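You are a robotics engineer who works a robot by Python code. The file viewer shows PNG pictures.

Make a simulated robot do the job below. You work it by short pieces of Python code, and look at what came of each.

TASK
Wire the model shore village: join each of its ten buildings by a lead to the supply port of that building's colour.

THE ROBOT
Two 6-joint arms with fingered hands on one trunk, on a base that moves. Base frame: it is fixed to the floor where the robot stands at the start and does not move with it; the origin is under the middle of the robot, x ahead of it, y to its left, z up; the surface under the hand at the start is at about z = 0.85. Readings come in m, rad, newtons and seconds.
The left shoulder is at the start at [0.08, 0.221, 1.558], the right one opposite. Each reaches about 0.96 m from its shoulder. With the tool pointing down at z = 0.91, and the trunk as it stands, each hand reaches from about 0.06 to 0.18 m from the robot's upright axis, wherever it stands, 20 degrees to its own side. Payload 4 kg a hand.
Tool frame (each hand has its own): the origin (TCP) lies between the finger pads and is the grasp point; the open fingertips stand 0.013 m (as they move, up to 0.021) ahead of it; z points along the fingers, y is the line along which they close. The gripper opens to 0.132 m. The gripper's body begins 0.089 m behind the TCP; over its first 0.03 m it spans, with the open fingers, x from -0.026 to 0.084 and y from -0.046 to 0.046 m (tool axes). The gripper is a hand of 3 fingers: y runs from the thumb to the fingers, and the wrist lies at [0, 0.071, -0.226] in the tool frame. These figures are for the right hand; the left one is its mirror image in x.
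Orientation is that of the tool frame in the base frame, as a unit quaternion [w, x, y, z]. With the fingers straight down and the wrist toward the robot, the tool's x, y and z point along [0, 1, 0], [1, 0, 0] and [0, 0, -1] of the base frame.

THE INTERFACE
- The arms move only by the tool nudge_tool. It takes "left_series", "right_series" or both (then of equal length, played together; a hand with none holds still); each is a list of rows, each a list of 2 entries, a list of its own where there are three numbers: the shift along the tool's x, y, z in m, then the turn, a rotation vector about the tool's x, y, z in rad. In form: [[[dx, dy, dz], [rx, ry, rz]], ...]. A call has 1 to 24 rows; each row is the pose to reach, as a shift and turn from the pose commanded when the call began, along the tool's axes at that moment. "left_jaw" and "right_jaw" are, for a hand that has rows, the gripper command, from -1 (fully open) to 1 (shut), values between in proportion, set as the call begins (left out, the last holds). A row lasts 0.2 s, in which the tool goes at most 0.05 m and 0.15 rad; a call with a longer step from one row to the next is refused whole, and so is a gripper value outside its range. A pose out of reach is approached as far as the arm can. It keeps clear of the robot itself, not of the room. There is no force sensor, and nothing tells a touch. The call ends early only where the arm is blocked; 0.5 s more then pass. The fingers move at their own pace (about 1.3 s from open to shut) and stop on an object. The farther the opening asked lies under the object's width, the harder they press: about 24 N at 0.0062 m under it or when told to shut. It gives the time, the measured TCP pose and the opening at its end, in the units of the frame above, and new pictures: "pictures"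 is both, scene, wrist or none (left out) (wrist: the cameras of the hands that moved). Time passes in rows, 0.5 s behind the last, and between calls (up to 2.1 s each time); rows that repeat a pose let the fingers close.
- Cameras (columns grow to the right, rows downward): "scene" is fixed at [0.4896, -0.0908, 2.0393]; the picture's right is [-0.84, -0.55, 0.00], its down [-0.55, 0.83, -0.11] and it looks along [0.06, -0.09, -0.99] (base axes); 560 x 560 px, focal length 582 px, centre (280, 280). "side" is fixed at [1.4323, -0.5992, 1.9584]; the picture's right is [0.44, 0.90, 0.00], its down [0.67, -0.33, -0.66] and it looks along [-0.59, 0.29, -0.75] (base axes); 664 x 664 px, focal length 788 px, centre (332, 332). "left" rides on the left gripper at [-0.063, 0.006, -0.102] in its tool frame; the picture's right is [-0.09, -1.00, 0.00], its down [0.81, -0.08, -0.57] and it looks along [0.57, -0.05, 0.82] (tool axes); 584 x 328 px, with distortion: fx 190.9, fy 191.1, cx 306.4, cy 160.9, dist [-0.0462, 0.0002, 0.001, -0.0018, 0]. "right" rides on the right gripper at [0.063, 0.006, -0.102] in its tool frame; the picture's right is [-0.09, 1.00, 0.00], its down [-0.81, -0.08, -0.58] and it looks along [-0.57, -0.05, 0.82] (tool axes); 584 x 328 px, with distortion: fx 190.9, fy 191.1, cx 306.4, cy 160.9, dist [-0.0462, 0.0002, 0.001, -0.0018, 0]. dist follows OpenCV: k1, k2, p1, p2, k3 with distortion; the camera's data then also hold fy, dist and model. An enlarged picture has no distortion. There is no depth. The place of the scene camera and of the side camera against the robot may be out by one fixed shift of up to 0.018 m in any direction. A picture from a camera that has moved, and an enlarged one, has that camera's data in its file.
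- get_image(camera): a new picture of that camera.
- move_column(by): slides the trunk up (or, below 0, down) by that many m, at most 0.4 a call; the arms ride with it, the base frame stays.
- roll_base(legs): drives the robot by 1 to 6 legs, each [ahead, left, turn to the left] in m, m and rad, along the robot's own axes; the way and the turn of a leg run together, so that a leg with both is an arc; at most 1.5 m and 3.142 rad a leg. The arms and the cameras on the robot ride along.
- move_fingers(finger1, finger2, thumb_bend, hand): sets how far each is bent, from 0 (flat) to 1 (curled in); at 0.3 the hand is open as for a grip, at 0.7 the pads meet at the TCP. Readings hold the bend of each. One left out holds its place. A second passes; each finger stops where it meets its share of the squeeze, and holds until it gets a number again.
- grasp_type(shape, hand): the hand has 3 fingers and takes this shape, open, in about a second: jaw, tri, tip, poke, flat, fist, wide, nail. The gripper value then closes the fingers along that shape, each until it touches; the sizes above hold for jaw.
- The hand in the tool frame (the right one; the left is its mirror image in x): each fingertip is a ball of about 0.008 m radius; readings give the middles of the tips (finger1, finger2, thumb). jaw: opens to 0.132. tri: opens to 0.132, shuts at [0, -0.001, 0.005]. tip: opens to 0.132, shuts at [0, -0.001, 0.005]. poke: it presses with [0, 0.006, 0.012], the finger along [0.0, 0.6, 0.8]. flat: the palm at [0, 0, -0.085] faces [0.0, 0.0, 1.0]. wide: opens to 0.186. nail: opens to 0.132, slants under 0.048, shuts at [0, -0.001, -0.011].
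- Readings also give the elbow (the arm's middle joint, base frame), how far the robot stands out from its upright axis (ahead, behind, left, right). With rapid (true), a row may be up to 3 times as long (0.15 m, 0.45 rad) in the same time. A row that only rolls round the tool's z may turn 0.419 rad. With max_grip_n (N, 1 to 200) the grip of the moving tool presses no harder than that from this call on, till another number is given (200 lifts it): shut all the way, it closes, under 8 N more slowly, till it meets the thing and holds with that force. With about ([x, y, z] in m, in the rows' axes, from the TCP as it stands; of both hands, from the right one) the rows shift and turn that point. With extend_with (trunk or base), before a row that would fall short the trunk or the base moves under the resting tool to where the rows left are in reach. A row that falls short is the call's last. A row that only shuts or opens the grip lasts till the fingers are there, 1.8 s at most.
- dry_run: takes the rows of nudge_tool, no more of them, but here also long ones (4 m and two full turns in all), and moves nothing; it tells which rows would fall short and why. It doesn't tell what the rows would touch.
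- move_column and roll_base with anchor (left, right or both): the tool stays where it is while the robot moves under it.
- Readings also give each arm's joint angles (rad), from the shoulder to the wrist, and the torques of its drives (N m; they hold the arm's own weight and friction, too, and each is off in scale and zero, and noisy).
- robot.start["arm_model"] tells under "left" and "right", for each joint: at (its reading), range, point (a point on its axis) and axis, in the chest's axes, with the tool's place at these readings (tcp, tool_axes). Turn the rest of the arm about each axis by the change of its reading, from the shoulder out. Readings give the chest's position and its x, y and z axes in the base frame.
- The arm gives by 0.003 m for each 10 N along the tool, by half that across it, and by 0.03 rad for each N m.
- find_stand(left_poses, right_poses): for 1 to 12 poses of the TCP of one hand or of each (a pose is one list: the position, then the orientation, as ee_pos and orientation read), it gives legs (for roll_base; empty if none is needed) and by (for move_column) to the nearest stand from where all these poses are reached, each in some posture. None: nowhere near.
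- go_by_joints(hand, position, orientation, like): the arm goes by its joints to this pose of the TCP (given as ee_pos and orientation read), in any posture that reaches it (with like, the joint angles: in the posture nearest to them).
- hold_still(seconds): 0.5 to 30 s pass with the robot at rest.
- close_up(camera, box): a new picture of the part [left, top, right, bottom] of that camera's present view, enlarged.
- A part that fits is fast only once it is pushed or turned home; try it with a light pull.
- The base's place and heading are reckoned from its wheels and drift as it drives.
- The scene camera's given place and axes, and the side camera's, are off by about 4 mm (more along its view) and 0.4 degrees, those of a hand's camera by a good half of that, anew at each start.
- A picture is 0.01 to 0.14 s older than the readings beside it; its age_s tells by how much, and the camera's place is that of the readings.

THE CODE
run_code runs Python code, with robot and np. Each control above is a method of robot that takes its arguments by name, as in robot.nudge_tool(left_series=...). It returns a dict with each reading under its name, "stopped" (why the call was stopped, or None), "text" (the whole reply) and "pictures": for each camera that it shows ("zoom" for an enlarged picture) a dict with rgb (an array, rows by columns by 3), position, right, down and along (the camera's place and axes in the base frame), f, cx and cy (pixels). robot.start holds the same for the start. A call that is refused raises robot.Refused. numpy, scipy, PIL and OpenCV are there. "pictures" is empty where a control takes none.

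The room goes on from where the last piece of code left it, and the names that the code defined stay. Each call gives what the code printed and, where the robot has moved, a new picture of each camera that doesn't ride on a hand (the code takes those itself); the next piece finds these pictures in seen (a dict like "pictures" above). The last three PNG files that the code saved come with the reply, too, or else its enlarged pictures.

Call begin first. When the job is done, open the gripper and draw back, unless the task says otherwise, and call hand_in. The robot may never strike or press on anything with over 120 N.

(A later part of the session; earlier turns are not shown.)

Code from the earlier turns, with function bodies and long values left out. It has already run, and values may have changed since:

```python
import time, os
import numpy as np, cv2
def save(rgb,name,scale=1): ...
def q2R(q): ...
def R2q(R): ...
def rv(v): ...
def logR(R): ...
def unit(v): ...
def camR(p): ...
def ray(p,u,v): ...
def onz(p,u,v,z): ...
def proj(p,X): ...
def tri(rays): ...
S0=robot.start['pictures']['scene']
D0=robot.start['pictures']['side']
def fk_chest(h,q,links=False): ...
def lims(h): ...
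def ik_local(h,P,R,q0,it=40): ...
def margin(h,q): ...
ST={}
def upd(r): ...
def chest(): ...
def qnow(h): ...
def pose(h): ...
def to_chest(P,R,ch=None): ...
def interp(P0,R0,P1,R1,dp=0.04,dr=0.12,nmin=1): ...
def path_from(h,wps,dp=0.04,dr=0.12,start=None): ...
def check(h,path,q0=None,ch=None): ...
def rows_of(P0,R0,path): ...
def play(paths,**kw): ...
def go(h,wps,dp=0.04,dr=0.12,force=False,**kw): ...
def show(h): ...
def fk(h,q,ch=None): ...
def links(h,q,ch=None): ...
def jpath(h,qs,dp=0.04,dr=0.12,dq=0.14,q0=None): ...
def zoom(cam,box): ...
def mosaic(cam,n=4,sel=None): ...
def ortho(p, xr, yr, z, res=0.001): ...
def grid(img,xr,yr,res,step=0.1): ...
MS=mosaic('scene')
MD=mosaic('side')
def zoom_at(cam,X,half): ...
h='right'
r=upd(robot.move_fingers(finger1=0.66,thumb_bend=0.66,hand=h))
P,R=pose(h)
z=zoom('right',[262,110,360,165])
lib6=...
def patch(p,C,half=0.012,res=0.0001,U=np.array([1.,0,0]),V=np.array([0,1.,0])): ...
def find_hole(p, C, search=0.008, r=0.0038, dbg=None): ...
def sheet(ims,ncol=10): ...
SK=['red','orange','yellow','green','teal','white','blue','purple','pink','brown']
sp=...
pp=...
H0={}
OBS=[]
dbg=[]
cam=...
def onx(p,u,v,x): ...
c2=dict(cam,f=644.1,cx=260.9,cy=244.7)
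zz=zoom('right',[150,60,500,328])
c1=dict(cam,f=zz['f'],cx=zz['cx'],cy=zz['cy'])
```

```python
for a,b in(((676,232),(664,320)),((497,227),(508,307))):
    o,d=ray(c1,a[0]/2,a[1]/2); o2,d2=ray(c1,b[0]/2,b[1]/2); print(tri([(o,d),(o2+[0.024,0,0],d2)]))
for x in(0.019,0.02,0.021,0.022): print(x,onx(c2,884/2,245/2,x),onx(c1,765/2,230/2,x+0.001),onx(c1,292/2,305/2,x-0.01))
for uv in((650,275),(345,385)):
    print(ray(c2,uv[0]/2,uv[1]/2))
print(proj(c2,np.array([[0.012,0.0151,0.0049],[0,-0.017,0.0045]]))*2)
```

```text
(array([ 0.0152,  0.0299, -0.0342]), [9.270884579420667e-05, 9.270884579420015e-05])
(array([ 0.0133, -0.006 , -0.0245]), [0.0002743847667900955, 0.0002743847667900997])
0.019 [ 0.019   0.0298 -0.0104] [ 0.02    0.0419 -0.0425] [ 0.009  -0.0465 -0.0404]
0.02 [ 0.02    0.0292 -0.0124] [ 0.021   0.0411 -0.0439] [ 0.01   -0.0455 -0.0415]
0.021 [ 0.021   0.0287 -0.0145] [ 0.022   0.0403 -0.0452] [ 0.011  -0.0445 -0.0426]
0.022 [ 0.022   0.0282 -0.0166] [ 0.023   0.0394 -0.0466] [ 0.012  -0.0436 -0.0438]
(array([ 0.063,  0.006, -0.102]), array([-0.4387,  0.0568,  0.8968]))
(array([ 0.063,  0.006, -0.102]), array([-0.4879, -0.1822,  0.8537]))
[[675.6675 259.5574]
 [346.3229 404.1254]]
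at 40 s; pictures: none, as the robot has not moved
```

```python
lib7 = r'''
def Rz(a): c,s=np.cos(a),np.sin(a); return np.array([[c,-s,0],[s,c,0],[0,0,1.]])
def Ry(a): c,s=np.cos(a),np.sin(a); return np.array([[c,0,s],[0,1,0],[-s,0,c]])
SG={'left':1,'right':-1}
L1,L2,O1,O2=0.3769,0.3442,0.1045,-0.107
ROFF=Ry(-0.6957).dot(np.array([[0,1,0.006],[1,0,0],[0,0.006,-1.]])); _U,_,_V=np.linalg.svd(ROFF); ROFF=_U@_V
WT=np.array([0,0.0708,-0.2258])
LIM=np.array([[-1.8675,1.8675],[-1.15192,2.16421],[0.03491,2.56563],[-2.86234,2.86234],[-2.00713,2.00713],[-3.00197,3.00197]])
def afk(h,q,ch=None):
    c,C=ch or chest(); s=SG[h]; A=Rz(s*q[0]); S=np.array([0.0744,s*0.2208,0.0004])
    E=S+A@np.array([np.sin(q[1]+O1),0,-np.cos(q[1]+O1)])*L1
    W=E+A@np.array([np.sin(q[1]+q[2]+O2),0,-np.cos(q[1]+q[2]+O2)])*L2
    R=A@Ry(-q[1]-q[2])@Rz(s*q[3])@Ry(-q[4])@Rz(s*q[5])@ROFF
    return c+C@(W-R@WT),C@R,c+C@S,c+C@E,c+C@W
def aik(h,P,R,ch=None):
    P,R=to_chest(P,R,ch); s=SG[h]; W=P+R@WT-np.array([0.0744,s*0.2208,0.0004])
    q1=s*np.arctan2(W[1],W[0]); r=np.hypot(W[0],W[1]); d=np.linalg.norm(W)
    ce=(d*d-L1*L1-L2*L2)/(2*L1*L2)
    if abs(ce)>1: return []
    e=np.arccos(ce); a=np.arctan2(r,-W[2])-np.arctan2(L2*np.sin(e),L1+L2*np.cos(e))
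    q2=a-O1; q3=e+O1-O2
    M=(Rz(s*q1)@Ry(-q2-q3)).T@R@ROFF.T; out=[]
    b=np.arccos(np.clip(M[2,2],-1,1))
    for sg in(1,-1):
        al=np.arctan2(sg*M[1,2],sg*M[0,2]); ga=np.arctan2(sg*M[2,1],-sg*M[2,0])
        out.append(np.array([q1,q2,q3,s*al,-sg*b,s*ga]))
    return out
def marg(q):
    m=np.minimum(q-LIM[:,0],LIM[:,1]-q); return float(min(m.min(),q[2]-0.45))
PSI=np.radians(6.74); UU=np.array([np.cos(PSI),np.sin(PSI),0]); VV=np.array([-np.sin(PSI),np.cos(PSI),0]); ZZ=np.array([0,0,1.])
HS=np.array([[0,-0.016,0.004,.008],[0,-0.03,-0.012,.010],[0,-0.046,-0.036,.014],[0,-0.04,-0.06,.014],[0,-0.03,-0.09,.016],
 [.012,.015,.005,.008],[.012,.031,-0.008,.012],[.012,.045,-0.037,.015],[.012,.038,-.062,.014],[.012,.03,-.09,.016],
 [-.012,-.005,-.028,.012],[-.012,.028,-.035,.015],[-.012,.028,-.062,.014],
 [0,0,-.115,.042],[.069,.006,-.109,.021],[.045,.006,-.12,.012],[0,.026,-.172,.045],[0,.071,-.226,.072]])
def spheres(h,q,ch=None):
    P,R,S,E,W=afk(h,q,ch); hs=HS.copy()
    if h=='left': hs[:,0]*=-1
    X=[np.c_[P+hs[:,:3]@R.T,hs[:,3]]]
    X.append(np.array([np.r_[E+(W-E)*t,r] for t,r in((0,.075),(.25,.06),(.5,.05),(.75,.055))]+[np.r_[S+(E-S)*t,.06] for t in(.33,.66)]))
    return np.vstack(X)
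def uvz(X): X=np.asarray(X); return np.stack([X@UU,X@VV,X[...,2]],-1)
def xyz(u,v,z): return u*UU+v*VV+z*ZZ
def boxd(Y,lo,hi):
    d=np.maximum(np.array(lo)-Y,Y-np.array(hi)); return np.linalg.norm(np.maximum(d,0),axis=1)+np.minimum(d.max(1),0)
def clear(X,detail=False):
    Y=uvz(X[:,:3]); D=np.array([boxd(Y,lo,hi)-X[:,3] for lo,hi in ENV.values()])
    if detail:
        i,j=np.unravel_index(D.argmin(),D.shape); return D.min(),list(ENV)[i],j
    return D.min(0)
'''
open('/workdir/lib7.py','w').write(lib7); exec(lib7)
for h in('left','right'):
    print(afk(h,qnow(h))[0],pose(h)[0],logR(afk(h,qnow(h))[1].T@pose(h)[1]),aik(h,*pose(h)),qnow(h))
    q=np.array([.3,.5,1.2,.7,-1.,1.1]); print(afk(h,q)[0]-fk(h,q)[0],logR(afk(h,q)[1].T@fk(h,q)[1]),aik(h,*afk(h,q)[:2]))
for n,C in H0.items(): print(n,uvz(C))
def om(x,y,z0,z): # point read on the z0 ortho, really at height z
    u,v=proj(S0,[x,y,z0])[0]; return uvz(onz(S0,u,v,z))
print('box',om(0.633,0.011,.86,.8975),om(0.662,-0.242,.86,.8975),om(0.531,-0.257,.86,.8975),om(0.502,-0.005,.86,.8975))
print('board',om(0.712,0.445,.86,.893),om(0.842,-0.649,.86,.893))
print('table',om(0.454,-0.757,.86,.86),om(0.333,0.29,.86,.86),om(0.74,0.514,.86,.86))
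print('house front',om(0.875,-0.04,.86,.893),om(0.90,-0.25,.86,.893))
for s,d in(((163,147),(391,462)),((90,185),(456,386)),((204,30),(198,540)),((207,65),(262,500))): X,e=tri([ray(S0,*s),ray(D0,*d)]); print(uvz(X),e)
```

```text
[0.367  0.6767 1.0576] [0.3702 0.6758 1.0552] [ 0.0026  0.0005 -0.0001] [array([ 0.9995,  0.2017,  1.6949, -0.0004, -1.8972, -0.0022]), array([0.9995, 0.2017, 1.6949, 3.1412, 1.8972, 3.1394])] [ 1.007  0.199  1.705  0.    -1.902 -0.01 ]
[-0.0006  0.0012 -0.0008] [ 0.0042 -0.0034 -0.0012] [array([ 0.3,  0.5,  1.2,  0.7, -1. ,  1.1]), array([ 0.3   ,  0.5   ,  1.2   , -2.4416,  1.    , -2.0416])]
[ 0.676  -0.5148  1.1196] [ 0.6808 -0.5128  1.1174] [ 0.0035  0.0024 -0.0003] [array([ 0.4525,  0.4533,  1.4416,  0.0052, -1.6884, -0.0005]), array([ 0.4525,  0.4533,  1.4416, -3.1364,  1.6884,  3.1411])] [ 0.459  0.443  1.463  0.005 -1.696 -0.005]
[-0.0005 -0.0012 -0.0007] [0.0042 0.0032 0.0012] [array([ 0.3,  0.5,  1.2,  0.7, -1. ,  1.1]), array([ 0.3   ,  0.5   ,  1.2   , -2.4416,  1.    , -2.0416])]
s_red [0.7908 0.2799 0.893 ]
s_orange [0.791  0.1756 0.893 ]
s_yellow [0.7894 0.0704 0.893 ]
s_green [ 0.7904 -0.0332  0.893 ]
s_teal [ 0.7895 -0.1375  0.893 ]
s_white [ 0.79   -0.2419  0.893 ]
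s_blue [ 0.7908 -0.3469  0.893 ]
s_purple [ 0.7903 -0.451   0.893 ]
s_pink [ 0.7906 -0.5566  0.893 ]
s_brown [ 0.7909 -0.6616  0.893 ]
p_teal [ 0.5912 -0.0935  0.8975]
p_red [ 0.5911 -0.1414  0.8975]
p_purple [ 0.5907 -0.1889  0.8975]
p_brown [ 0.5911 -0.2374  0.8975]
p_yellow [ 0.5906 -0.2845  0.8975]
p_blue [ 0.5315 -0.0935  0.8975]
p_orange [ 0.5313 -0.1412  0.8975]
p_white [ 0.5315 -0.1892  0.8975]
p_pink [ 0.5313 -0.237   0.8975]
p_green [ 0.531  -0.2848  0.8975]
box [ 0.625  -0.0661  0.8975] [ 0.6242 -0.3126  0.8975] [ 0.4965 -0.3122  0.8975] [ 0.4973 -0.0666  0.8975]
board [0.7514 0.3442 0.893 ] [ 0.7521 -0.7267  0.893 ]
table [ 0.3621 -0.8051  0.86  ] [0.3648 0.2489 0.86  ] [0.7952 0.4236 0.86  ]
house front [ 0.8534 -0.1426  0.893 ] [ 0.8536 -0.3482  0.893 ]
[ 0.8596 -0.3671  0.9628] [0.023863905924813966, 0.023863905924813883]
[ 0.8814 -0.2471  1.0828] [0.001811728087115181, 0.0018117280871151737]
[ 0.8612 -0.6314  0.9992] [0.01878814170417935, 0.018788141704179147]
[ 0.8377 -0.5509  0.9953] [0.006729125389160579, 0.006729125389160636]
at 40 s; pictures: none, as the robot has not moved
```

```python
lib8 = r'''
ENV={'table':([0.36,-0.81,0.80],[1.0,0.43,0.855]),'box':([0.496,-0.313,0.8],[0.626,-0.065,0.8975]),'board':([0.751,-0.73,0.8],[0.97,0.346,0.893]),
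 'houses':([0.843,-0.72,0.8],[0.97,0.335,1.005]),'tower':([0.85,-0.28,0.8],[0.93,-0.205,1.10]),'shelf':([1.02,-0.35,0],[1.5,0.8,1.6])}
CAMT={'right':(np.array([0.063,0.006,-0.102]),np.array([[-0.0944,-0.814,-0.573],[0.9956,-0.0775,-0.0541],[-0.0003,-0.5756,0.8178]]))}
_M=np.diag([-1.,1,1]); CAMT['left']=(_M@CAMT['right'][0],_M@CAMT['right'][1]@_M)
def jclear(h,q0,q1,ch=None,n=None):
    n=n or max(2,int(np.abs(q1-q0).max()/0.06)+1)
    return min(clear(spheres(h,q0+(q1-q0)*t,ch)).min() for t in np.linspace(0,1,n))
def cam_info(p): return {k:v for k,v in p.items() if k!='rgb'}
def hzoom(h,X,mag=3.0):
    """enlarged hand-camera picture centred on the point X"""
    P,R=pose(h); t,Q=CAMT[h]; c=R@Q
    p=dict(position=P+R@t,right=c[:,0],down=c[:,1],along=c[:,2],f=190.9,fy=191.1,cx=306.4,cy=160.9,dist=[-0.0462,0.0002,0.001,-0.0018,0])
    u,v=proj(p,X)[0]; a,b=292/mag,164/mag
    u=min(max(u,a),584-a); v=min(max(v,b),328-b)
    return zoom(h,[u-a,v-b,u+a,v+b])
'''
open('/workdir/lib8.py','w').write(lib8); exec(lib8)
rng=np.random.default_rng(0)
def view_cands(h,T,n=4000,dist=(0.2,0.3)):
    out=[]; t,Q=CAMT[h]
    for _ in range(n):
        az=rng.uniform(-np.pi,np.pi); ti=rng.uniform(0,0.8); d=np.array([np.sin(ti)*np.cos(az),np.sin(ti)*np.sin(az),-np.cos(ti)])
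        r=unit(np.cross(d,rng.normal(size=3))); c=np.stack([r,np.cross(d,r),d],1)@rv([-0.42,0,0]) # target in the upper part of the picture
        R=c@Q.T; P=T-d*rng.uniform(*dist)-R@t
        for q in aik(h,P,R):
            if q[4]<-0.35 and marg(q)>0.15 and abs(q[3])<1.5 and abs(q[5])<2.2 and clear(spheres(h,q)).min()>0.08 and spheres(h,q)[:,1].max()*-SG[h]<0.3: out.append(q)
    return np.array(out)
Cc=view_cands('right',xyz(0.561,-0.189,0.8975)); print(len(Cc))
def spread(Cc,k,q0):
    sel=[Cc[np.abs(Cc-q0).sum(1).argmin()]]
    for _ in range(k-1): sel.append(Cc[np.min([np.linalg.norm(Cc-s,axis=1) for s in sel],0).argmax()])
    o=[];q=q0
    while sel:
        i=int(np.argmin([np.abs(s-q).max() for s in sel])); q=sel.pop(i); o.append(q)
    return o
QS=spread(Cc,8,qnow('right')); q=qnow('right')
for s in QS:
    print(s,afk('right',s)[0],round(jclear('right',q,s),3)); q=s
```

```text
831
[-0.0989 -0.13    1.9488  0.0366 -1.8383 -0.114 ] [ 0.4913 -0.1608  1.0103] 0.097
[ 0.4708 -0.1523  1.7377  1.4188 -1.5038  1.3648] [ 0.489  -0.2056  1.0289] 0.086
[ 0.0975  0.8036  0.6687  0.8523 -1.5814  2.1282] [ 0.6494 -0.1637  1.0597] 0.071
[-0.6741  0.1658  1.5656 -0.1181 -1.6738  1.6579] [ 0.4991 -0.0327  1.0071] 0.065
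[-0.3991 -0.4925  2.014   0.5009 -0.4159  1.712 ] [ 0.4445 -0.1005  1.0151] 0.05
[ 0.1927  0.7383  0.656   0.0084 -1.6643 -1.7638] [ 0.6218 -0.2337  1.0059] 0.016
[-0.0662 -0.0528  1.9787 -0.2635 -1.2021 -2.1354] [ 0.5406 -0.173   1.0584] 0.062
[-0.8706  0.3169  1.0674 -1.3561 -1.3412 -2.1871] [ 0.5289 -0.0008  0.9959] 0.063
at 40 s; pictures: none, as the robot has not moved
```

```python
lib9 = r'''
def via(h,q0,q1,want=0.05):
    want=min(want,clear(spheres(h,q0)).min()-0.003,clear(spheres(h,q1)).min()-0.003)
    if jclear(h,q0,q1)>=want: return [q1]
    for up in(0.1,0.2,0.3,0.45):
        m=(q0+q1)/2+[0,up,0,0,0,0]
        if min(jclear(h,q0,m),jclear(h,m,q1))>=want: return [m,q1]
        a=q0+[0,up,0,0,0,0]; b=q1+[0,up,0,0,0,0]
        if min(jclear(h,q0,a),jclear(h,a,b),jclear(h,b,q1))>=want: return [a,b,q1]
    raise RuntimeError('no via')
def goq(h,q1,want=0.05,**kw):
    return play({h:jpath(h,via(h,qnow(h),np.array(q1),want),**kw)})
def settle(s=0.5): return upd(robot.hold_still(seconds=s))
'''
open('/workdir/lib9.py','w').write(lib9); exec(lib9)
VIEWS=[]
def record(h,T,mag=2.0):
    settle(); z=hzoom(h,T,mag); VIEWS.append((h,pose(h),qnow(h),z)); return z
t0=time.time(); ims=[]
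for s in QS:
    r=goq('right',s)
    if r['stopped']: break
    z=record('right',xyz(0.561,-0.189,0.8975)); ims.append(z['rgb']); print(qnow('right')-s, ST['t'])
print(time.time()-t0); save(sheet(ims,2),'a.png')
```

```text
[ 0.0029 -0.013   0.0182  0.0004 -0.0047  0.001 ] 43.6
[ 0.0002 -0.0117  0.0163  0.0022 -0.0022 -0.0018] 48.7
[ 0.0015 -0.0306  0.0593  0.0007 -0.0206  0.0168] 51.7
[-0.0069 -0.0088  0.0194 -0.0039 -0.0072  0.0051] 55.5
[ 0.0031 -0.0045  0.009   0.0021 -0.0081 -0.002 ] 58.9
[ 0.0013 -0.0383  0.081   0.0006 -0.0377 -0.0012] 66.8
[-0.0018 -0.0122  0.0143  0.0015  0.0031 -0.0026] 70.4
[-0.0024 -0.0029  0.0026 -0.0069 -0.0048  0.0051] 74.1
33.41379189491272
at 74 s; pictures: scene, side, a.png
```

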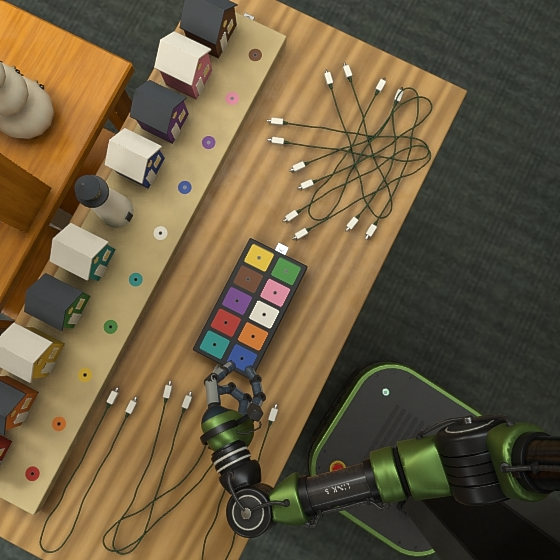

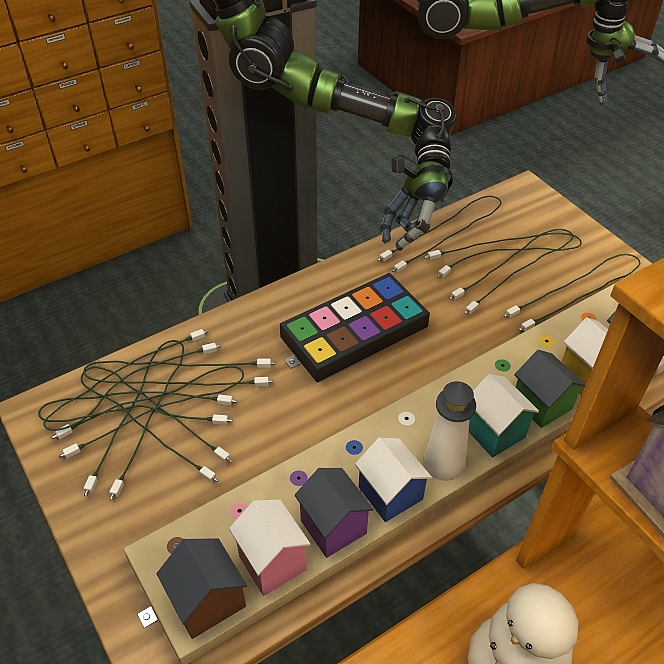

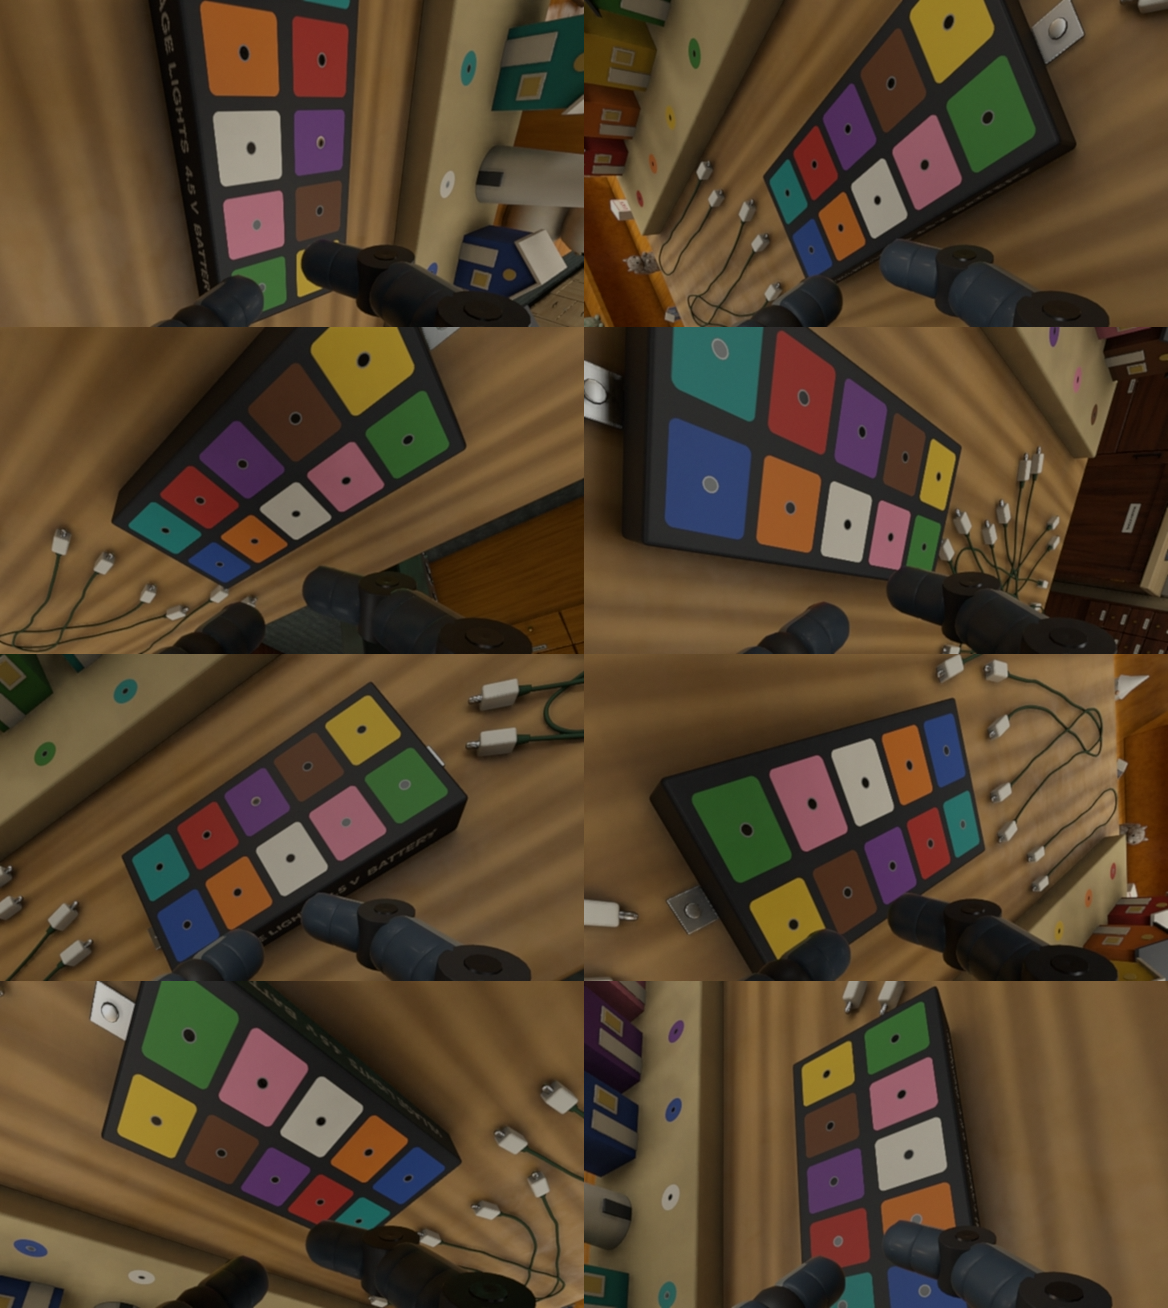

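```python
PARK=np.array([1.0,0.2,1.7,0,-1.9,0])
goq('right',PARK)
h='left'
upd(robot.move_fingers(finger1=0.6,finger2=1.0,thumb_bend=0.3,hand=h)); r=upd(robot.move_fingers(finger1=0.64,thumb_bend=0.64,hand=h)); print(r['left_fingertips'])
Cc=view_cands('left',xyz(0.561,-0.17,0.8975),6000); print(len(Cc))
QS=spread(Cc,8,qnow('left')); q=qnow('left')
for s in QS:
    v=via('left',q,s); print(s,afk('left',s)[0],len(v), spheres('left',s)[:,1].min()); q=s
print(spheres('right',qnow('right'))[:,1].max())
```

```text
[[-0.0119, 0.0181, 0.0043], [0.0118, -0.019, -0.0209], [0.0, -0.0211, 0.006]]
1136
[-0.128   0.6402  0.6591  1.2426 -1.7166  1.2084] [ 0.5834 -0.0286  1.0052] 1 -0.04506354747422843
[-0.3407 -0.2834  1.6795  1.4837 -0.832   0.7221] [ 0.46   -0.0326  0.9863] 2 -0.05691037112697761
[-0.4927 -0.2583  1.8907  0.8427 -0.3937  2.099 ] [ 0.4778 -0.0435  1.0368] 1 -0.06044638511382394
[-1.0141  0.6052  0.9208 -0.2186 -1.3642  2.1518] [ 0.4832 -0.2013  1.017 ] 2 -0.28854570123213213
[-0.639   0.0893  1.7302 -0.1437 -1.8483 -0.001 ] [ 0.4959 -0.0507  1.0168] 1 -0.08104294438554577
[-0.1798  0.7202  0.725   0.0777 -1.6168 -1.5394] [0.6256 0.0095 1.0133] 1 -0.005852291684480072
[-0.5443 -0.1253  1.9221 -0.4726 -0.7781 -2.0468] [ 0.5107 -0.0311  1.0537] 1 -0.03382918433502133
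[-1.1769  0.4116  0.9584 -1.3988 -1.1752 -2.1701] [ 0.4677 -0.1887  1.0069] 1 -0.2552290730531838
-0.25357882341514765
at 86 s; pictures: scene, side
```

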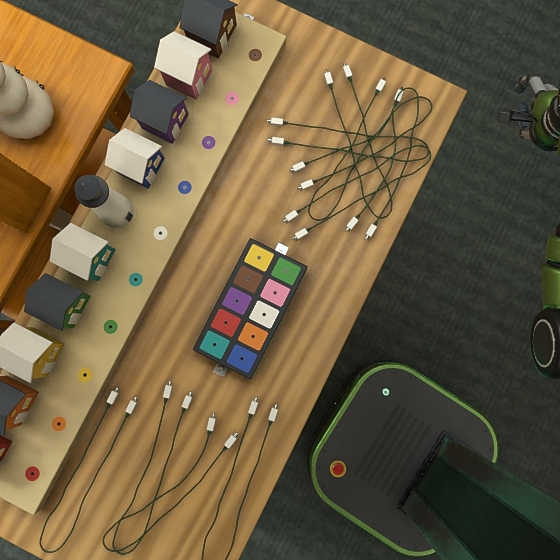

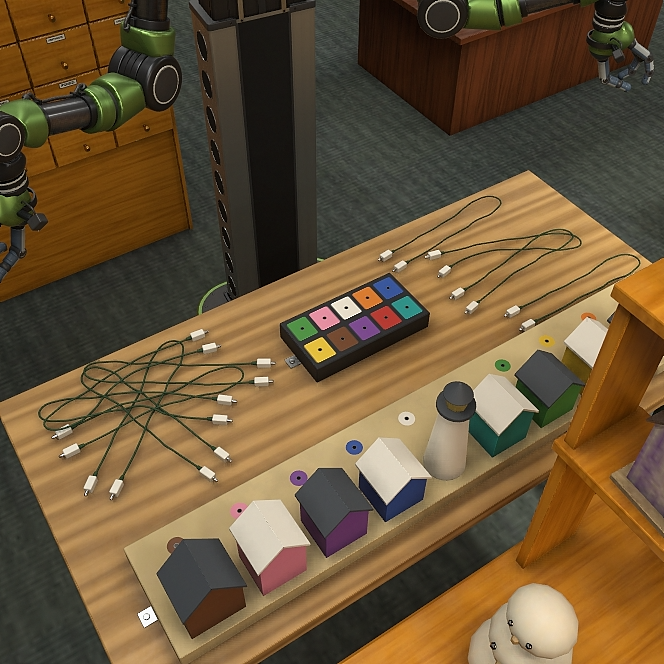

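```python
h='left'
r=upd(robot.move_fingers(thumb_bend=0.5,hand=h)); r=upd(robot.move_fingers(finger2=1.0,hand=h)); print(r['left_fingertips'],r['left_bend']); r=upd(robot.move_fingers(finger1=0.64,thumb_bend=0.64,hand=h)); print(r['left_fingertips'],r['left_bend'])
def armarm(h,q,ch=None,qo=None):
    o='left' if h=='right' else 'right'; A=spheres(h,q,ch); B=spheres(o,qnow(o) if qo is None else qo,ch)
    return (np.linalg.norm(A[:,None,:3]-B[None,:,:3],axis=2)-A[:,None,3]-B[None,:,3]).min()
ims=[]
for s in QS:
    print('armarm',round(armarm(h,s),3))
    if armarm(h,s)<0.06: continue
    r=goq(h,s)
    if r['stopped']: break
    z=record(h,xyz(0.561,-0.189,0.8975)); ims.append(z['rgb']); print(qnow(h)-s, ST['t'])
goq(h,PARK)
save(sheet(ims,2),'a.png')
```

```text
[[-0.0119, 0.0181, 0.0043], [0.012, -0.0217, -0.0441], [0.0007, -0.0418, 0.0042]] [0.64, 1.0, 0.5]
[[-0.0119, 0.0181, 0.0043], [0.012, -0.0217, -0.0441], [-0.0002, -0.0194, 0.0056]] [0.64, 1.0, 0.65]
armarm 0.347
[-0.006  -0.0412  0.0879  0.0084 -0.0074  0.0416] 93.9
armarm 0.323
[ 0.0217 -0.0026 -0.0025  0.0083 -0.02   -0.0171] 97.5
armarm 0.298
[-0.0043 -0.0127  0.0203 -0.0187 -0.0003  0.023 ] 100.9
armarm 0.1
[-0.0069 -0.0132  0.0322 -0.0064 -0.0178  0.0032] 105.1
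armarm 0.252
[-0.01   -0.0033  0.0098 -0.0033 -0.0017  0.011 ] 109.4
armarm 0.343
[-0.0002 -0.0462  0.088   0.0013 -0.0322  0.0054] 112.9
armarm 0.281
[-0.0017 -0.0017  0.0119  0.0046 -0.0089 -0.0062] 116.8
armarm 0.02
at 125 s; pictures: scene, side, a.png
```

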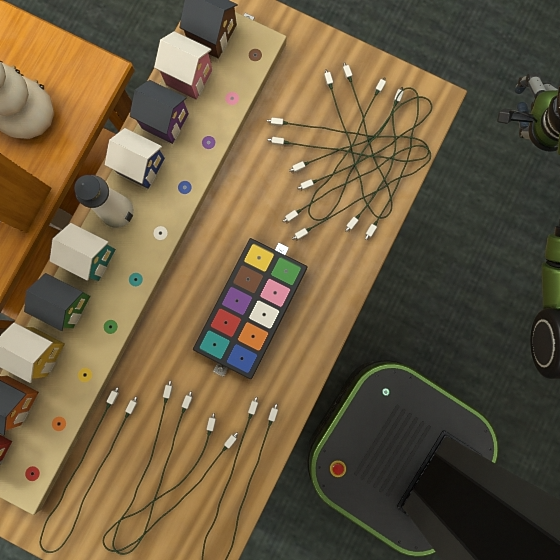

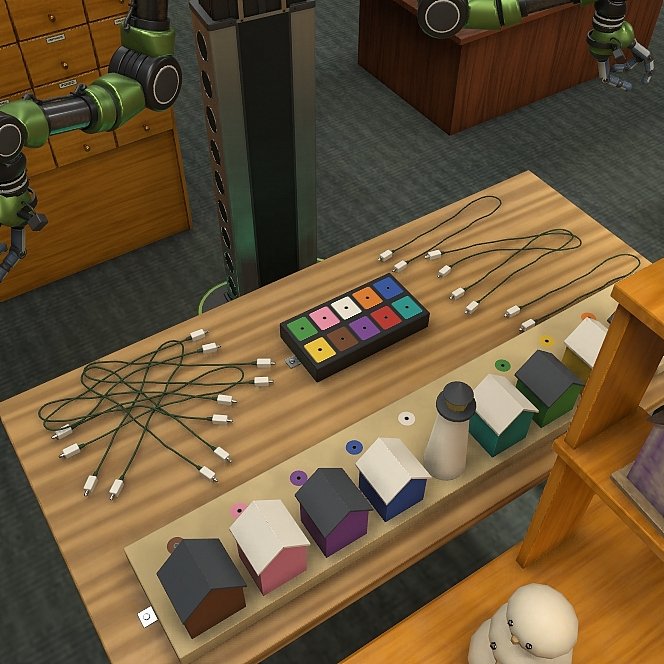

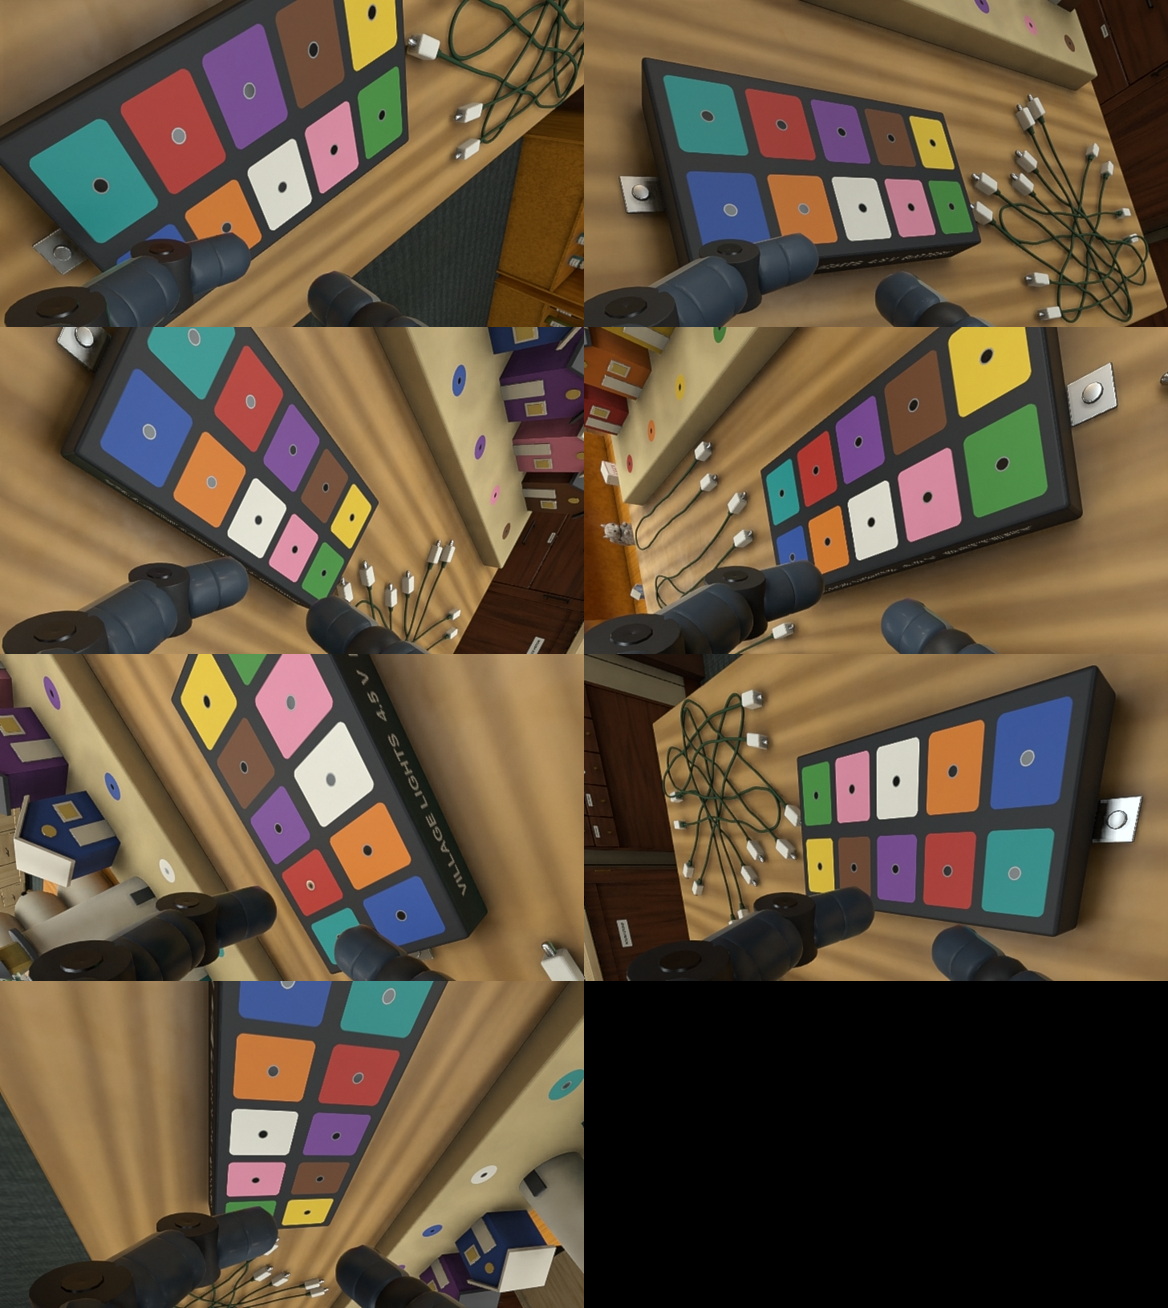

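```python
from scipy.optimize import least_squares
def orth(M):
    U,_,V=np.linalg.svd(M); return U@V
for h in CAMT: CAMT[h]=(CAMT[h][0],orth(CAMT[h][1]))
CAM0={h:(CAMT[h][0].copy(),CAMT[h][1].copy()) for h in CAMT}
def withcam(z,pos,c):
    z=dict(z); z['position']=pos; z['right'],z['down'],z['along']=c[:,0],c[:,1],c[:,2]; return z
def holes_of(x):
    u0,v0,zb,psi,du,dv,su,sv,zs,psi2,ds=x; H={}
    A=Rz(psi); B=Rz(psi2)
    for k,n in enumerate(pp): H['p_'+n]=np.array([u0,v0,zb])+A@np.array([du*(0.5-k//5),dv*(2-k%5),0])
    for k,n in enumerate(SK): H['s_'+n]=np.array([su,sv,zs])+B@np.array([0,ds*(4.5-k),0])
    return H
FIX0={'scene':(S0['position'],orth(camR(S0))),'side':(D0['position'],orth(camR(D0)))}
def detect(HH,camof,search,names,thr=5):
    O=[];dbg=[]
    for i,(h,(P,R),q,z) in enumerate(VIEWS):
        zz=withcam(z,*camof(i))
        for n in names:
            C=HH[n]; d=C-zz['position']
            if -d[2]/np.linalg.norm(d)<0.4 or np.linalg.norm(d)>0.42: continue
            c,s=find_hole(zz,C,search)
            if c is not None and s>thr: O.append((h,i,n,unit(c-zz['position'])@camR(zz)))
    return O
def unpack(x):
    H=holes_of(x[:11]); k=11; cams={}
    for c in('scene','side'):
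        cams[c]=(FIX0[c][0]+x[k:k+3],FIX0[c][1]@rv(x[k+3:k+6])); k+=6
    for c in('right','left'):
        cams[c]=(CAM0[c][0]+x[k:k+3],CAM0[c][1]@rv(x[k+3:k+6])); k+=6
    vs=[]
    for i,(h,(P,R),q,z) in enumerate(VIEWS):
        P2=P+x[k:k+3]; R2=R@rv(x[k+3:k+6]); k+=6; vs.append((P2+R2@cams[h][0],R2@cams[h][1]))
    return H,cams,vs
def resid(x,O):
    H,cams,vs=unpack(x); r=[]
    for c,i,n,d in O:
        p,Rc=cams[c] if i is None else vs[i]; e=(H[n]-p)@Rc
        r.append((e[:2]/e[2]-d[:2]/d[2])/(0.00015 if i is None else 0.001))
    pri=np.r_[x[11:23]/np.tile([.015]*3+[.007]*3,2),x[23:35]/np.tile([.003]*3+[.005]*3,2),x[35:]/np.tile([.0005]*3+[.002]*3,len(VIEWS))]
    return np.r_[np.ravel(r),pri]
x=np.r_[0.579,-0.122,0.8975,PSI,0.06,0.048,0.807,-0.096,0.893,PSI,0.1046,np.zeros(24+6*len(VIEWS))]
H,cams,vs=unpack(x)
O=OBS+detect(H,lambda i:vs[i],0.013,[n for n in H if n[0]=='p'],8); print(len(O))
x=least_squares(resid,x,args=(O,),loss='soft_l1',x_scale=0.001).x
H,cams,vs=unpack(x)
O=OBS+detect(H,lambda i:vs[i],0.003,list(H),5); print(len(O))
sol=least_squares(resid,x,args=(O,),loss='soft_l1',x_scale=0.001); x=sol.x; XB=x.copy()
r=resid(x,O)[:2*len(O)].reshape(-1,2); print('rms fixed',r[:len(OBS)].std(),'hand',r[len(OBS):].std(),np.abs(r).max())
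print(x[:11],np.degrees(x[[3,9]])); print(x[11:35].reshape(-1,6)); print(x[35:].reshape(-1,6)*1000)
print('sd',np.sqrt(np.diag(np.linalg.inv(sol.jac.T@sol.jac)))[:35]*1000)
```

```text
96
165
rms fixed 0.06755682100245528 hand 0.19950579463116966 0.7439681583866209
[ 0.5838 -0.1098  0.8908  0.1119  0.0599  0.0479  0.8119 -0.0842  0.8851  0.112   0.1048] [6.4142 6.4173]
[[ 0.0053  0.0061 -0.0047 -0.0051 -0.002   0.0045]
 [ 0.0069  0.0063 -0.0014 -0.0001  0.0073 -0.0011]
 [ 0.0011  0.0004 -0.0006  0.0008  0.0047 -0.0012]
 [ 0.0014  0.0012  0.0022 -0.0006  0.001   0.0017]]
[[-0.7809  0.0817  0.0391  0.4281  0.7318 -0.1098]
 [-0.4515 -0.5481 -0.0772 -0.7591 -1.6476 -0.9512]
 [-0.149   0.3134 -0.0595  0.1541 -0.3486  0.6424]
 [ 0.3195  0.0212  0.0577 -0.5432  0.3355  0.1787]
 [-0.1008 -0.211  -0.2494 -1.2403 -0.7018  1.    ]
 [ 0.451   0.1752 -0.3102  1.1836 -0.6702 -0.5503]
 [ 0.2244 -0.2207 -0.3059  0.7546  0.4774 -1.4601]
 [-0.1595 -0.0839  0.8063 -0.3438  2.2617  0.5505]
 [-0.3073  0.2978 -0.4318 -1.174   0.1771 -1.0364]
 [ 0.269   0.8114  0.6397  0.3087 -1.9168  0.2963]
 [ 1.2822 -0.8344  0.1146  2.1849  0.1449  0.6307]
 [-0.2009 -0.335   0.506  -0.6367 -0.6206  0.3798]
 [ 0.4469  0.9632 -0.4574  0.1832  3.721  -1.046 ]
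 [-0.1944 -0.1428  0.1384  0.3326 -0.5309  0.1017]
 [-0.0791  0.0223  0.0381 -0.3399  0.4818  0.5854]]
sd [0.221  0.1971 0.3179 1.5422 0.336  0.2664 1.3414 0.4898 0.7352 1.6566 0.585  5.7482 1.0875 6.3817 2.4153 4.4823 1.7102 5.8392 3.3895 6.3523 2.4335 1.9728
 1.6134 0.5096 0.4416 1.5257 1.4222 1.5053 1.6702 0.5158 0.4582 1.5262 1.4375 1.4665 1.8262]
at 125 s; pictures: none, as the robot has not moved
```

```python
def resid2(x,O): return np.r_[resid(x,O),(x[[4,5,10]]-[0.06,0.048,0.105])/1e-5,(x[3]-x[9])/1e-5]
sol=least_squares(resid2,XB,args=(O,),loss='linear',x_scale=0.001); XB=sol.x
HOLES,CAL,vs=unpack(XB); print(XB[:11]); print(XB[11:35].reshape(-1,6))
print('sd',np.sqrt(np.diag(np.linalg.inv(sol.jac.T@sol.jac)))[:35]*1000)
for h in('left','right'): CAMT[h]=CAL[h]
PSI=XB[3]; UU=np.array([np.cos(PSI),np.sin(PSI),0]); VV=np.array([-np.sin(PSI),np.cos(PSI),0])
for n in HOLES: print(n,HOLES[n],uvz(HOLES[n]))
lib10=r'''
def fzoom(cam,X,half=None):
    W=560 if cam=='scene' else 664; half=half or W/12
    p=withcam(S0 if cam=='scene' else D0,*CAL[cam]); u,v=proj(p,X)[0]
    u=min(max(u,half),W-half); v=min(max(v,half),W-half)
    return withcam(zoom(cam,[u-half,v-half,u+half,v+half]),*CAL[cam])
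def hz(h,X,mag=6.0):
    z=hzoom(h,X,mag); P,R=pose(h); return withcam(z,P+R@CAMT[h][0],R@CAMT[h][1])
def crop(p,X,half,scale=1):
    u,v=proj(p,X)[0]; H,W=p['rgb'].shape[:2]; u=int(min(max(u-half,0),W-2*half)); v=int(min(max(v-half,0),H-2*half))
    q=dict(p); q['rgb']=cv2.resize(p['rgb'][v:v+2*half,u:u+2*half],None,fx=scale,fy=scale,interpolation=cv2.INTER_CUBIC)
    q['cx']=(p['cx']-u)*scale; q['cy']=(p['cy']-v)*scale; q['f']=p['f']*scale
    if 'fy' in q: q['fy']=p['fy']*scale
    return q
'''
open('/workdir/lib10.py','w').write(lib10); exec(lib10)
MS=withcam(MS,*CAL['scene']); MD=withcam(MD,*CAL['side'])
X=np.array([0.508,-0.37,0.86])
za=crop(fzoom('scene',X),X,90,4); zb=crop(fzoom('side',X),X,90,4)
save(np.hstack([za['rgb'],zb['rgb']]),'a.png')
```

```text
[ 0.5838 -0.1098  0.8908  0.112   0.06    0.048   0.8123 -0.0842  0.885   0.112   0.105 ]
[[ 0.0053  0.0061 -0.0026 -0.0052 -0.0019  0.0045]
 [ 0.0087  0.0054  0.0004  0.      0.0071 -0.001 ]
 [ 0.0012  0.0005 -0.0012  0.001   0.0045 -0.0014]
 [ 0.0014  0.0011  0.0017 -0.0007  0.0011  0.0016]]
sd [0.1747 0.162  0.2518 1.4073 0.0098 0.0095 0.2168 0.3994 0.681  1.4073 0.0099 4.6218 0.983  1.0636 2.0007 3.6133 1.4727 3.0145 1.9471 2.4579 2.3605 1.7961
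 1.4952 0.3696 0.3897 0.3136 1.2985 1.3657 1.5511 0.3583 0.3854 0.3329 1.2849 1.3534 1.6867]
p_teal [ 0.6028 -0.0111  0.8908] [ 0.5978 -0.0784  0.8908]
p_red [ 0.6082 -0.0588  0.8908] [ 0.5978 -0.1264  0.8908]
p_purple [ 0.6136 -0.1065  0.8908] [ 0.5978 -0.1744  0.8908]
p_brown [ 0.6189 -0.1542  0.8908] [ 0.5978 -0.2224  0.8908]
p_yellow [ 0.6243 -0.2019  0.8908] [ 0.5978 -0.2704  0.8908]
p_blue [ 0.5432 -0.0178  0.8908] [ 0.5378 -0.0784  0.8908]
p_orange [ 0.5486 -0.0655  0.8908] [ 0.5378 -0.1264  0.8908]
p_white [ 0.554  -0.1132  0.8908] [ 0.5378 -0.1744  0.8908]
p_pink [ 0.5593 -0.1609  0.8908] [ 0.5378 -0.2224  0.8908]
p_green [ 0.5647 -0.2086  0.8908] [ 0.5378 -0.2704  0.8908]
s_red [0.7595 0.3854 0.885 ] [0.7978 0.2981 0.885 ]
s_orange [0.7713 0.281  0.885 ] [0.7978 0.1931 0.885 ]
s_yellow [0.783  0.1767 0.885 ] [0.7978 0.0881 0.885 ]
s_green [0.7947 0.0724 0.885 ] [ 0.7978 -0.0169  0.885 ]
s_teal [ 0.8065 -0.032   0.885 ] [ 0.7978 -0.1219  0.885 ]
s_white [ 0.8182 -0.1363  0.885 ] [ 0.7978 -0.2269  0.885 ]
s_blue [ 0.8299 -0.2407  0.885 ] [ 0.7978 -0.3319  0.885 ]
s_purple [ 0.8417 -0.345   0.885 ] [ 0.7978 -0.4369  0.885 ]
s_pink [ 0.8534 -0.4493  0.885 ] [ 0.7978 -0.5419  0.885 ]
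s_brown [ 0.8651 -0.5537  0.885 ] [ 0.7978 -0.6469  0.885 ]
at 125 s; pictures: a.png
```

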